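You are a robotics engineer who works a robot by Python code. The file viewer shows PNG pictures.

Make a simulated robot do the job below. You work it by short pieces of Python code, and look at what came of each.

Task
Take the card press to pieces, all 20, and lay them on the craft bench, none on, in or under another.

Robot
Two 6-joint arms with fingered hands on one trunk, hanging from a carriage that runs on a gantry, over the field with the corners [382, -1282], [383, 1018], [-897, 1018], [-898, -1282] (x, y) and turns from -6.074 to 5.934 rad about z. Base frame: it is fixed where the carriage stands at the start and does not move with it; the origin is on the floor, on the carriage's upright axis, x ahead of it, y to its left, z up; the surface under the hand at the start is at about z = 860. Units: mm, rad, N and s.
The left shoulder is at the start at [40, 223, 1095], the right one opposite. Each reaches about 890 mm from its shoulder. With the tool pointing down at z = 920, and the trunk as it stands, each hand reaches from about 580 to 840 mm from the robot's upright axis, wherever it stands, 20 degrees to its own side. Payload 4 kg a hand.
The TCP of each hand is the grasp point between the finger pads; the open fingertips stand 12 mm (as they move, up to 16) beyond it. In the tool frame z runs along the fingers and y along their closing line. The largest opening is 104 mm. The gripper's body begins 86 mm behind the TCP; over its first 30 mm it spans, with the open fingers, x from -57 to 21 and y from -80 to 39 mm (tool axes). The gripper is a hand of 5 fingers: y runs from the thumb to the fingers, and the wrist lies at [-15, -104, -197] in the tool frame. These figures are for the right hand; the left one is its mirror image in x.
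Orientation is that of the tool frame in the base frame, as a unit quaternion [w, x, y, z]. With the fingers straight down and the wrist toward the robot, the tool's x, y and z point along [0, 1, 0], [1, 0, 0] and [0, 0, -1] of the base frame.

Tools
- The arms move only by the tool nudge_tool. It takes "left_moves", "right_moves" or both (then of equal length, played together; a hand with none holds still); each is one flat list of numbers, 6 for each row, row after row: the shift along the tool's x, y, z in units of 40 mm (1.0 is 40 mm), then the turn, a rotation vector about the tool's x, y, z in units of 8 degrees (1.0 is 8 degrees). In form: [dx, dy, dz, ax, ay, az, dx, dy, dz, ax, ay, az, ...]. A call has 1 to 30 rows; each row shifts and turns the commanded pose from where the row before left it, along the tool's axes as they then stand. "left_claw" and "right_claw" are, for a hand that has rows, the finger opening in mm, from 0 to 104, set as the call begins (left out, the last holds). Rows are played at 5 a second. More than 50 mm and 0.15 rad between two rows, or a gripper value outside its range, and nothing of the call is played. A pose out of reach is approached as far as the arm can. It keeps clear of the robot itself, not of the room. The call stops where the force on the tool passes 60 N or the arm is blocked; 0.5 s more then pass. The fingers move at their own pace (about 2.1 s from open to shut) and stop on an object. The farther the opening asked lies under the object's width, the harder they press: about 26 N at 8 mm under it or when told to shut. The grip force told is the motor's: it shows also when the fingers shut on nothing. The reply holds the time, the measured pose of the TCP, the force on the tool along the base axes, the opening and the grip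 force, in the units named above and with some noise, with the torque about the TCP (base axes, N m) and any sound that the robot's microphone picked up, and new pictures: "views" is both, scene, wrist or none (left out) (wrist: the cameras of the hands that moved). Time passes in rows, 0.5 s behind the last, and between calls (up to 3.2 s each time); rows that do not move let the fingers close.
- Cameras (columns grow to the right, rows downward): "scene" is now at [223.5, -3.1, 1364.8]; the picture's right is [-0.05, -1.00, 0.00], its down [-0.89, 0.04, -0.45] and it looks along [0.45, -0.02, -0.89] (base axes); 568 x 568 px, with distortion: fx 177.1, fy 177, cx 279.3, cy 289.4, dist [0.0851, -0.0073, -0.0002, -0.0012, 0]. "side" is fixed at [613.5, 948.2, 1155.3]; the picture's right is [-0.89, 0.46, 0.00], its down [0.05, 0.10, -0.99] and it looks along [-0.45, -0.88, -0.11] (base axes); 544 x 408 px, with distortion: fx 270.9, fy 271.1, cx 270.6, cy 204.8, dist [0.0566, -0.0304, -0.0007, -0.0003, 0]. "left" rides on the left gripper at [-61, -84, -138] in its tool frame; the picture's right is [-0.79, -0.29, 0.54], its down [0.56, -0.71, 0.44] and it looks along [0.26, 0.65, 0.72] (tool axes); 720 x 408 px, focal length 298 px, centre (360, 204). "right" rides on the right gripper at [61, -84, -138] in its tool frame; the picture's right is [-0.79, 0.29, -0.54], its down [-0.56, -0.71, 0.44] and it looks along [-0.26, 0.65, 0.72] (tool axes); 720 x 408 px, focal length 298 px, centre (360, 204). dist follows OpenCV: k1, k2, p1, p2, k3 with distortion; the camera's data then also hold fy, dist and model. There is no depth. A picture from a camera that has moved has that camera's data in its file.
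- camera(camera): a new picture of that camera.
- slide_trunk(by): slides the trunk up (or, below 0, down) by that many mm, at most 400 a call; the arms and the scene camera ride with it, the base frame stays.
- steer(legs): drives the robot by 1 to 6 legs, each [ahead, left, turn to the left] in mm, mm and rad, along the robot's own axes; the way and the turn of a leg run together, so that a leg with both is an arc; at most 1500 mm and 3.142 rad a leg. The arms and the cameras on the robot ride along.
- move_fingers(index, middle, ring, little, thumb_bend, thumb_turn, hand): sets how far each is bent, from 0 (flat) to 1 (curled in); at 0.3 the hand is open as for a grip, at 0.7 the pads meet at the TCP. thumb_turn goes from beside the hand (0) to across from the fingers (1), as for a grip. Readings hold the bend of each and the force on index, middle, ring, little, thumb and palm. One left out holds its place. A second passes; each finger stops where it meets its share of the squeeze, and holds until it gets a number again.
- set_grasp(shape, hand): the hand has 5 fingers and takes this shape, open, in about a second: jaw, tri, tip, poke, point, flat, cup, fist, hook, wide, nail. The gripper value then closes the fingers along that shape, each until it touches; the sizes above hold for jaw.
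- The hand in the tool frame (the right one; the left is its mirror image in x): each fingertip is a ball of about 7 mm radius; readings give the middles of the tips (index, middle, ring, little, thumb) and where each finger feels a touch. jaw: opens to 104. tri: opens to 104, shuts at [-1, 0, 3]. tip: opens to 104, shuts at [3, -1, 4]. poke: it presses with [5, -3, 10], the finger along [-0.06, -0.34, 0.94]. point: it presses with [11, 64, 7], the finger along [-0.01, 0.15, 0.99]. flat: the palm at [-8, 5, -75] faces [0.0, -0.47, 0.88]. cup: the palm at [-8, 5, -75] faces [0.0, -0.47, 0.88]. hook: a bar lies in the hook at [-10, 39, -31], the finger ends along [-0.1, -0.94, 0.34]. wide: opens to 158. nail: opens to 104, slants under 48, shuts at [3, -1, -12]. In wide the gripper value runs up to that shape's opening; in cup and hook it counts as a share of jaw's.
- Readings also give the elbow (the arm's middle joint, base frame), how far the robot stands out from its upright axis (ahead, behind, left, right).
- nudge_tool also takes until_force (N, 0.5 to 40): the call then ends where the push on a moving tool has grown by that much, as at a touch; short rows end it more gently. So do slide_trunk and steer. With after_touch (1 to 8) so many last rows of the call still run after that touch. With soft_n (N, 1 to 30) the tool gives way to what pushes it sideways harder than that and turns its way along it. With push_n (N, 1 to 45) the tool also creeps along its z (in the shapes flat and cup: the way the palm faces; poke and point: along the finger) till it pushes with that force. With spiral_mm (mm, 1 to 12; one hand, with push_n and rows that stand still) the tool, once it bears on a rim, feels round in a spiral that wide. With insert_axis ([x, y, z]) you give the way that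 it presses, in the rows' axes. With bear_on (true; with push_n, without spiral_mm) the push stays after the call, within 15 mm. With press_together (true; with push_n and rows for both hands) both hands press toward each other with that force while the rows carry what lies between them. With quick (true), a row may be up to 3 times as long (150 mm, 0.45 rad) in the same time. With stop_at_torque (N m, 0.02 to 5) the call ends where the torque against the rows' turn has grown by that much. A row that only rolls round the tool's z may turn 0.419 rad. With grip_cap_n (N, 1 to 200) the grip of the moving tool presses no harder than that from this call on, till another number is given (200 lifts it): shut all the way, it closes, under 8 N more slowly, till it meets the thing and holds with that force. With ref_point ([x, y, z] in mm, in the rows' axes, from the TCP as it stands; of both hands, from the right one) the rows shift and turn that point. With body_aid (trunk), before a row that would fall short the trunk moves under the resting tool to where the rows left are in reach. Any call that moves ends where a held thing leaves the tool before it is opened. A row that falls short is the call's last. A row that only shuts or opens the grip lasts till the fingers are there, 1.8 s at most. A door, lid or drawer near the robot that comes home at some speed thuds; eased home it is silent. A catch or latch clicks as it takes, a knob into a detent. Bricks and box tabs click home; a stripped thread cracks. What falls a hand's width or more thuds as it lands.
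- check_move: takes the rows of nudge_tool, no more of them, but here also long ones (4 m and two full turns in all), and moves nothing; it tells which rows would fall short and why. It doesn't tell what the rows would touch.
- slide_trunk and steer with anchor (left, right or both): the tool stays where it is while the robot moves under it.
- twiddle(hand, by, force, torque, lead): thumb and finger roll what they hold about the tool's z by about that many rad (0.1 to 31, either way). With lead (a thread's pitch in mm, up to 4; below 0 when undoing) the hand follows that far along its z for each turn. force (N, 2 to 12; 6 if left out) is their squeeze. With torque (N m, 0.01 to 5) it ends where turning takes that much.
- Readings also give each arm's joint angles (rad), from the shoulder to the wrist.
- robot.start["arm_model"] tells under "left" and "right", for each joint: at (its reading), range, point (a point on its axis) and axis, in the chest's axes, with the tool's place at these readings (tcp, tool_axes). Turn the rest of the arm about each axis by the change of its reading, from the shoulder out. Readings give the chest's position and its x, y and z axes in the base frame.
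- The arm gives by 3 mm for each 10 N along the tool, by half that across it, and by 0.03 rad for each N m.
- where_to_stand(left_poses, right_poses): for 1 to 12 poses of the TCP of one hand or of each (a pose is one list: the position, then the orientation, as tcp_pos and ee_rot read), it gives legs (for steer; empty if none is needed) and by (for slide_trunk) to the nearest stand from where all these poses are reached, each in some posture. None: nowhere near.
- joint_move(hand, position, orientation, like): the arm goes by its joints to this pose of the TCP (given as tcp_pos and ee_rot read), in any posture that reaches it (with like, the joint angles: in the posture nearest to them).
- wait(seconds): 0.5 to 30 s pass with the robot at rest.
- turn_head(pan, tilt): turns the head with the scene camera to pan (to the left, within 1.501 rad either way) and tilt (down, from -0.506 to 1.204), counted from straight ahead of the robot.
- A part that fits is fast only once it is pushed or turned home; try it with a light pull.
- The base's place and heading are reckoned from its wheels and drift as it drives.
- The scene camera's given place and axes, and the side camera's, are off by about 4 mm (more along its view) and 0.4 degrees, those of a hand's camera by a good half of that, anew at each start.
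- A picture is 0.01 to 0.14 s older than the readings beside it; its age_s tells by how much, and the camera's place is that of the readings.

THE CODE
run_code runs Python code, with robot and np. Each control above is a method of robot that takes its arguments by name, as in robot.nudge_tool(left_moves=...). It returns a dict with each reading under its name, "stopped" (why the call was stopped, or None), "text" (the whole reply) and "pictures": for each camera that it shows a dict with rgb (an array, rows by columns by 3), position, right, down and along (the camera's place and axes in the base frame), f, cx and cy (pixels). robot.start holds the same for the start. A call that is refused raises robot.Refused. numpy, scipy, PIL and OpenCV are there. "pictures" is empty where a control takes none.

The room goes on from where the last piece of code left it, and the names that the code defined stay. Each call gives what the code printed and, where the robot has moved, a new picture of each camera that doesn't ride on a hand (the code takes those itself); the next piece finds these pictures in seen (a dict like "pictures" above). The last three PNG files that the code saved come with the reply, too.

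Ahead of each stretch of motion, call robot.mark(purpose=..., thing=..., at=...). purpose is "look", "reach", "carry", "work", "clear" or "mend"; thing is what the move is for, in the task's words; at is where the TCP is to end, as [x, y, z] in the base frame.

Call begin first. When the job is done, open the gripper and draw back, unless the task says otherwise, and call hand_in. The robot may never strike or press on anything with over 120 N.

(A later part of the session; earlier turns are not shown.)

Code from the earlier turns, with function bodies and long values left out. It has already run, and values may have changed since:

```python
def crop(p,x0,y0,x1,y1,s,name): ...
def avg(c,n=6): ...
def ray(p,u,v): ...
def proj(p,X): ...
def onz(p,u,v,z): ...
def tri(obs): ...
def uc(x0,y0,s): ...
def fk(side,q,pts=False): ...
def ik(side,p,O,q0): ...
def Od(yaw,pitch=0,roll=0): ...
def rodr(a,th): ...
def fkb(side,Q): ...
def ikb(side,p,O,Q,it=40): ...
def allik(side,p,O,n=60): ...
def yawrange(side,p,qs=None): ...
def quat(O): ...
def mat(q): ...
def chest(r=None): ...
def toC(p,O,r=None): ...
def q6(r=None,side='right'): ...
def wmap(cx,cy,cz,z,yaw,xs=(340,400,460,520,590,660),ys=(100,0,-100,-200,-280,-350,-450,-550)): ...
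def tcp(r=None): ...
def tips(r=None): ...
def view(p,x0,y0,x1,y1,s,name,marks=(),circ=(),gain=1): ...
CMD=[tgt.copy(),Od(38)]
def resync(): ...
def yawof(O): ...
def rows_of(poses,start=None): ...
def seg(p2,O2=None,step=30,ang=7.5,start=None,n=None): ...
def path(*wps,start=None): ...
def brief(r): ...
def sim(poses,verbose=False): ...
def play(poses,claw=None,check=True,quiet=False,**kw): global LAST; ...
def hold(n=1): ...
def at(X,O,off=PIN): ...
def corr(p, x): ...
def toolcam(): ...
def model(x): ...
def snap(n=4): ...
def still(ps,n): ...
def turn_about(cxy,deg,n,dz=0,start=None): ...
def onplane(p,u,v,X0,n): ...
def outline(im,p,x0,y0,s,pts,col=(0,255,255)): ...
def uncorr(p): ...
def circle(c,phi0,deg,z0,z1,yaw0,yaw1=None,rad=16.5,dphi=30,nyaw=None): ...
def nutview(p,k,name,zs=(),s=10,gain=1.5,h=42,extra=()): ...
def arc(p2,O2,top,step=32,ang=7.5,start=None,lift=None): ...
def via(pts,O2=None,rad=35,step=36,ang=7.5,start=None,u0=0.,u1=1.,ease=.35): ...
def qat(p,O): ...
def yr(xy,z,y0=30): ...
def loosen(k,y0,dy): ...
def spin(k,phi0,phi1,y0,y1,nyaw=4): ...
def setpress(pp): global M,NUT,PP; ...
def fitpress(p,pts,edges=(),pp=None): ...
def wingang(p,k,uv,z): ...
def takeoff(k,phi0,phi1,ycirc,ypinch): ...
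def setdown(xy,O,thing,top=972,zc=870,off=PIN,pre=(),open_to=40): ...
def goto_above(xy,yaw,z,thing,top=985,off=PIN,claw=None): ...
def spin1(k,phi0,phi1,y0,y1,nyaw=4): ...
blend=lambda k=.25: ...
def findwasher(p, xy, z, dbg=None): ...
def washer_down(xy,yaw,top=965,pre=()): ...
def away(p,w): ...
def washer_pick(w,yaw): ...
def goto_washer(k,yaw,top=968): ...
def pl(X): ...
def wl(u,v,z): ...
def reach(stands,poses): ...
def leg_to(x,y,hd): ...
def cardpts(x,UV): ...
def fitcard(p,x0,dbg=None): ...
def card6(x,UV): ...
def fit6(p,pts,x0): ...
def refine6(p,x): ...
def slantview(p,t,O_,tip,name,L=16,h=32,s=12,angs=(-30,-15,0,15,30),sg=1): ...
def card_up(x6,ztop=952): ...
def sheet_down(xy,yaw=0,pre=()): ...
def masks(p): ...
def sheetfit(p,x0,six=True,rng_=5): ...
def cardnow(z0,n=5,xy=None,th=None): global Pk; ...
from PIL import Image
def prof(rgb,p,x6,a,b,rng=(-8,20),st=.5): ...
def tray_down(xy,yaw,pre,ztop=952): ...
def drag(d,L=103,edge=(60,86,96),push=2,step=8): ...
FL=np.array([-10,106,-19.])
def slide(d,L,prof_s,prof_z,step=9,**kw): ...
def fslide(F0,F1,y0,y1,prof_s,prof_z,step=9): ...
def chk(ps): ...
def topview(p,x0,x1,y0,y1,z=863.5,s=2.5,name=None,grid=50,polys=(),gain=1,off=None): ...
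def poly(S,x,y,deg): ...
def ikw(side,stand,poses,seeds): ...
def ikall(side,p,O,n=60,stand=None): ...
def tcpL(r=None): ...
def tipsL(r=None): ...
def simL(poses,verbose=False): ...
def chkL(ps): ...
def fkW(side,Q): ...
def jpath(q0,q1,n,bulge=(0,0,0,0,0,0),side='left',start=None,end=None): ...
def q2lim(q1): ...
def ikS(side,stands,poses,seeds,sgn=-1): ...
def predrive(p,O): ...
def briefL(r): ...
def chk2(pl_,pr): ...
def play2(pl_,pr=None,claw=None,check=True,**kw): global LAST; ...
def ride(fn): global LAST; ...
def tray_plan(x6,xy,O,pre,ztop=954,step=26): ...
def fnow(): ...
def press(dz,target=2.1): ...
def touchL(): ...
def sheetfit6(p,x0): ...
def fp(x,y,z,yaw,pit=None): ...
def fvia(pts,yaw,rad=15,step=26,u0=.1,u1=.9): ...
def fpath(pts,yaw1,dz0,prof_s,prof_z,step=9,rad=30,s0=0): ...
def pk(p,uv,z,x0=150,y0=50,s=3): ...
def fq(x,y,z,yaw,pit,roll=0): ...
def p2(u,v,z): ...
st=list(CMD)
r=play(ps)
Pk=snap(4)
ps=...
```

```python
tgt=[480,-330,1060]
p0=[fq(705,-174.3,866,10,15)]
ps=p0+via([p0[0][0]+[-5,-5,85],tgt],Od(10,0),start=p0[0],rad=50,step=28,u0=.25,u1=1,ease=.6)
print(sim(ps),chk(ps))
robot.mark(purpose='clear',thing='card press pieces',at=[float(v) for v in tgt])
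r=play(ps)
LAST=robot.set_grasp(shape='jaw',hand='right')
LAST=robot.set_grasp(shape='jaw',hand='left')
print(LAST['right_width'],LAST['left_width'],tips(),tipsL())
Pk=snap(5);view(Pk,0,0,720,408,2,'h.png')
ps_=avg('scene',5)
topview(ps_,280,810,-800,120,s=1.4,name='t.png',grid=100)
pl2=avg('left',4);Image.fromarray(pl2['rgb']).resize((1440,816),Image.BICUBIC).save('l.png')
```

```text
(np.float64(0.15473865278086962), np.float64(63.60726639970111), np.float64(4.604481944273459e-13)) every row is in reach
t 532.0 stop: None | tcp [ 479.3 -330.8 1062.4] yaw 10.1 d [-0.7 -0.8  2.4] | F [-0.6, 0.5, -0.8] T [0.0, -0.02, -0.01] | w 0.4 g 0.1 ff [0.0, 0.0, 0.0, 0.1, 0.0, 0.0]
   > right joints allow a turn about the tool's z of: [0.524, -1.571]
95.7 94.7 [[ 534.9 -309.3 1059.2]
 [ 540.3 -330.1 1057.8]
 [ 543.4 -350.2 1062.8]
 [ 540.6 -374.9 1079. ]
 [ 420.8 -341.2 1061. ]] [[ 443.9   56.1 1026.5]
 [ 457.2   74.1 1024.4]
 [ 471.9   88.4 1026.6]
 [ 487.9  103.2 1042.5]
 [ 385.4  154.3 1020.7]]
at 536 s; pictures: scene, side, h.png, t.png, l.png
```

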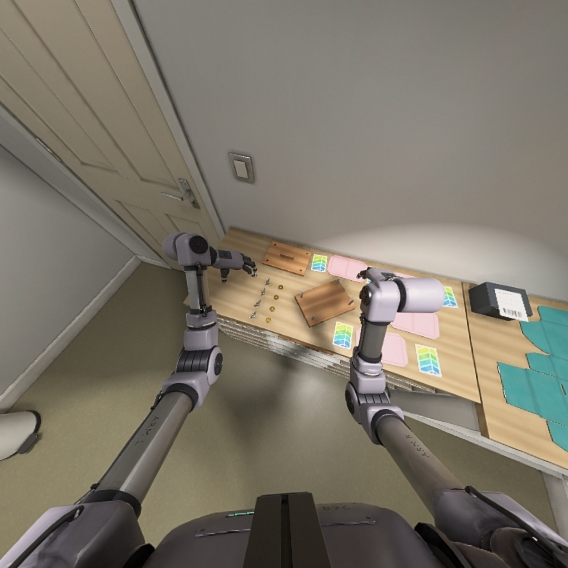

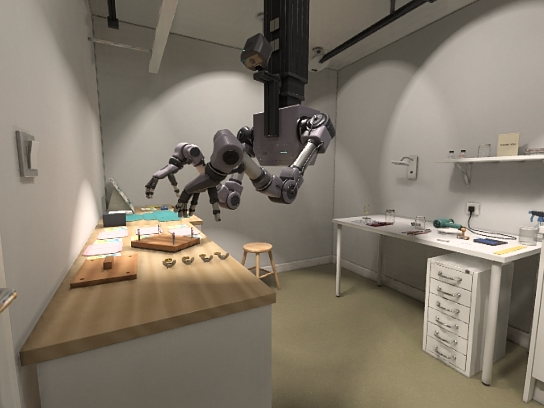

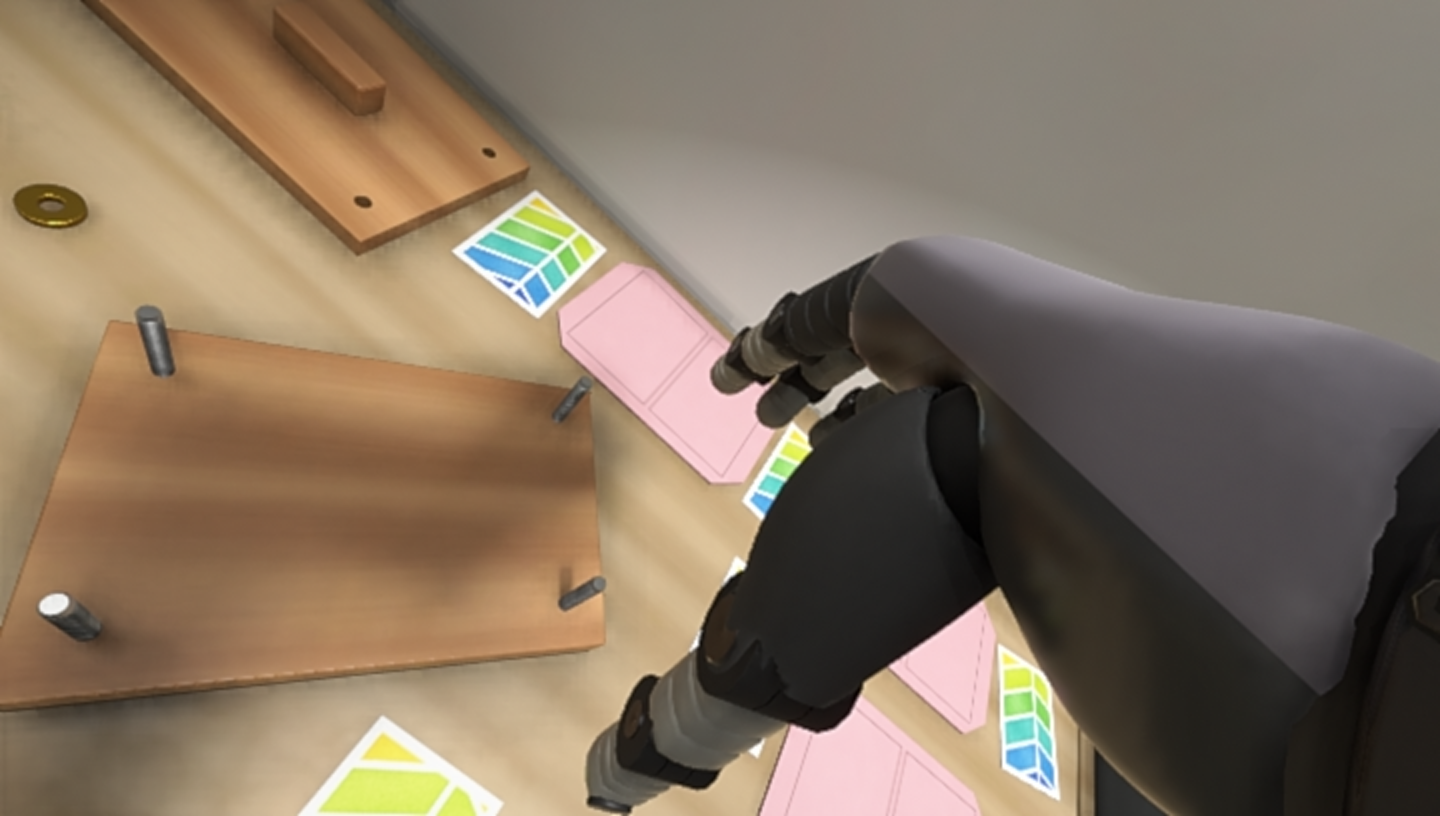

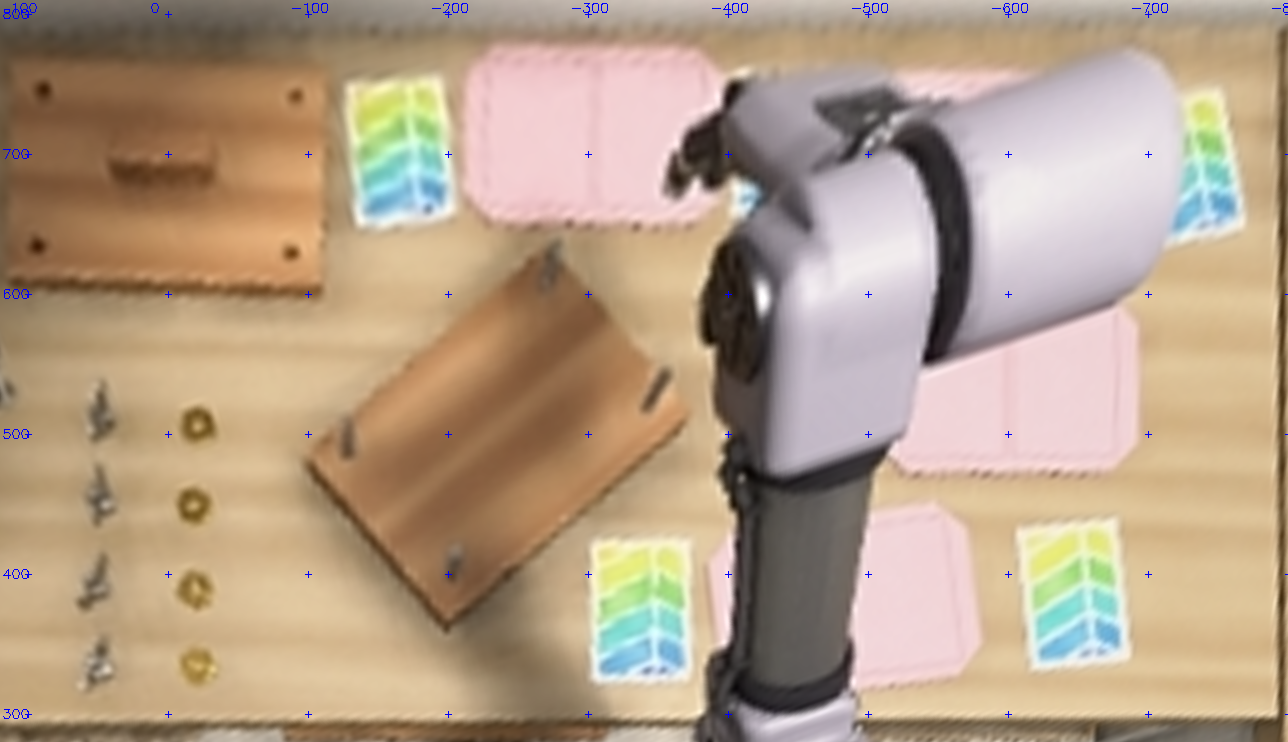

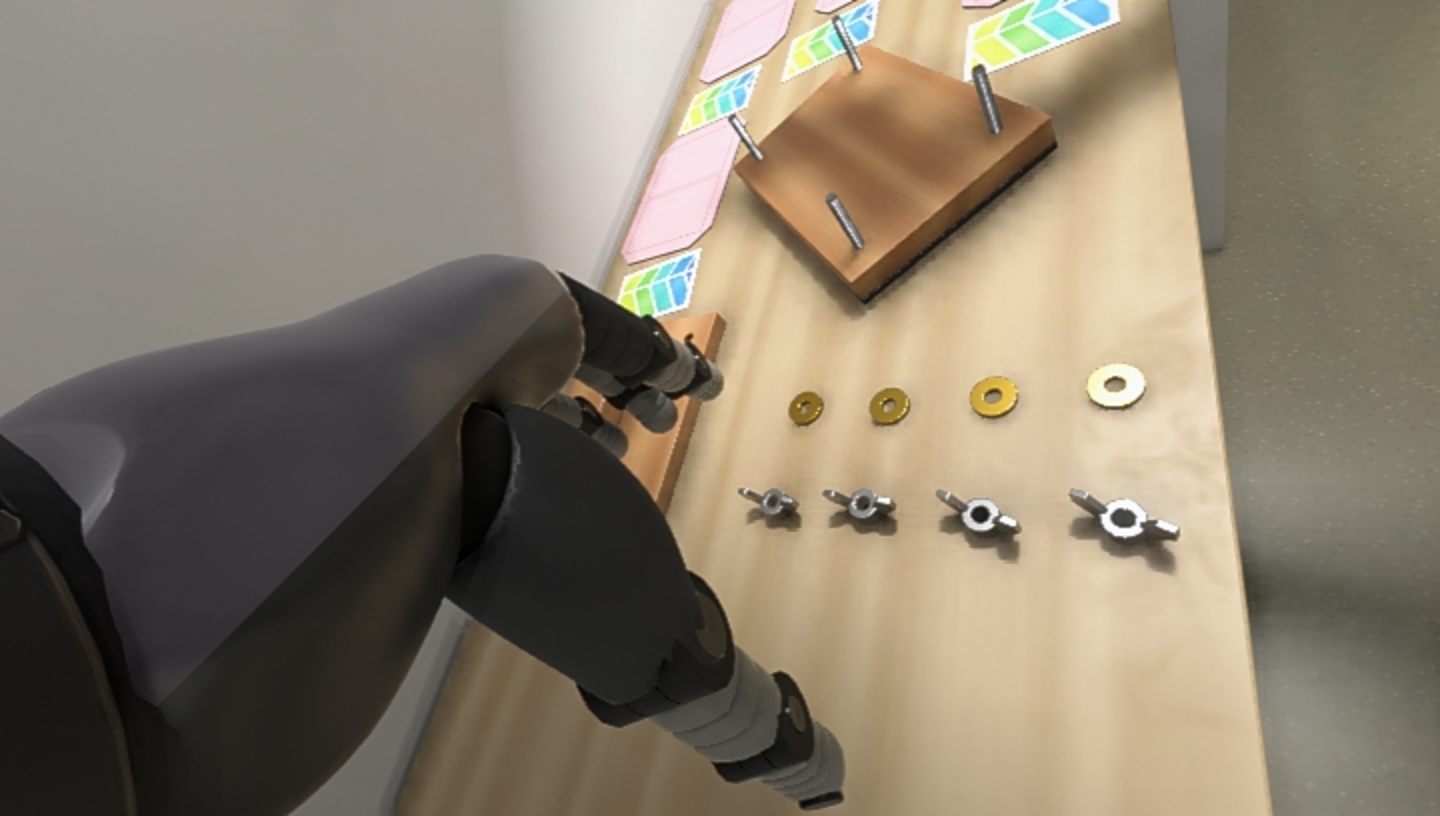

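Request:
hand_in()

```text
Handed in.
```

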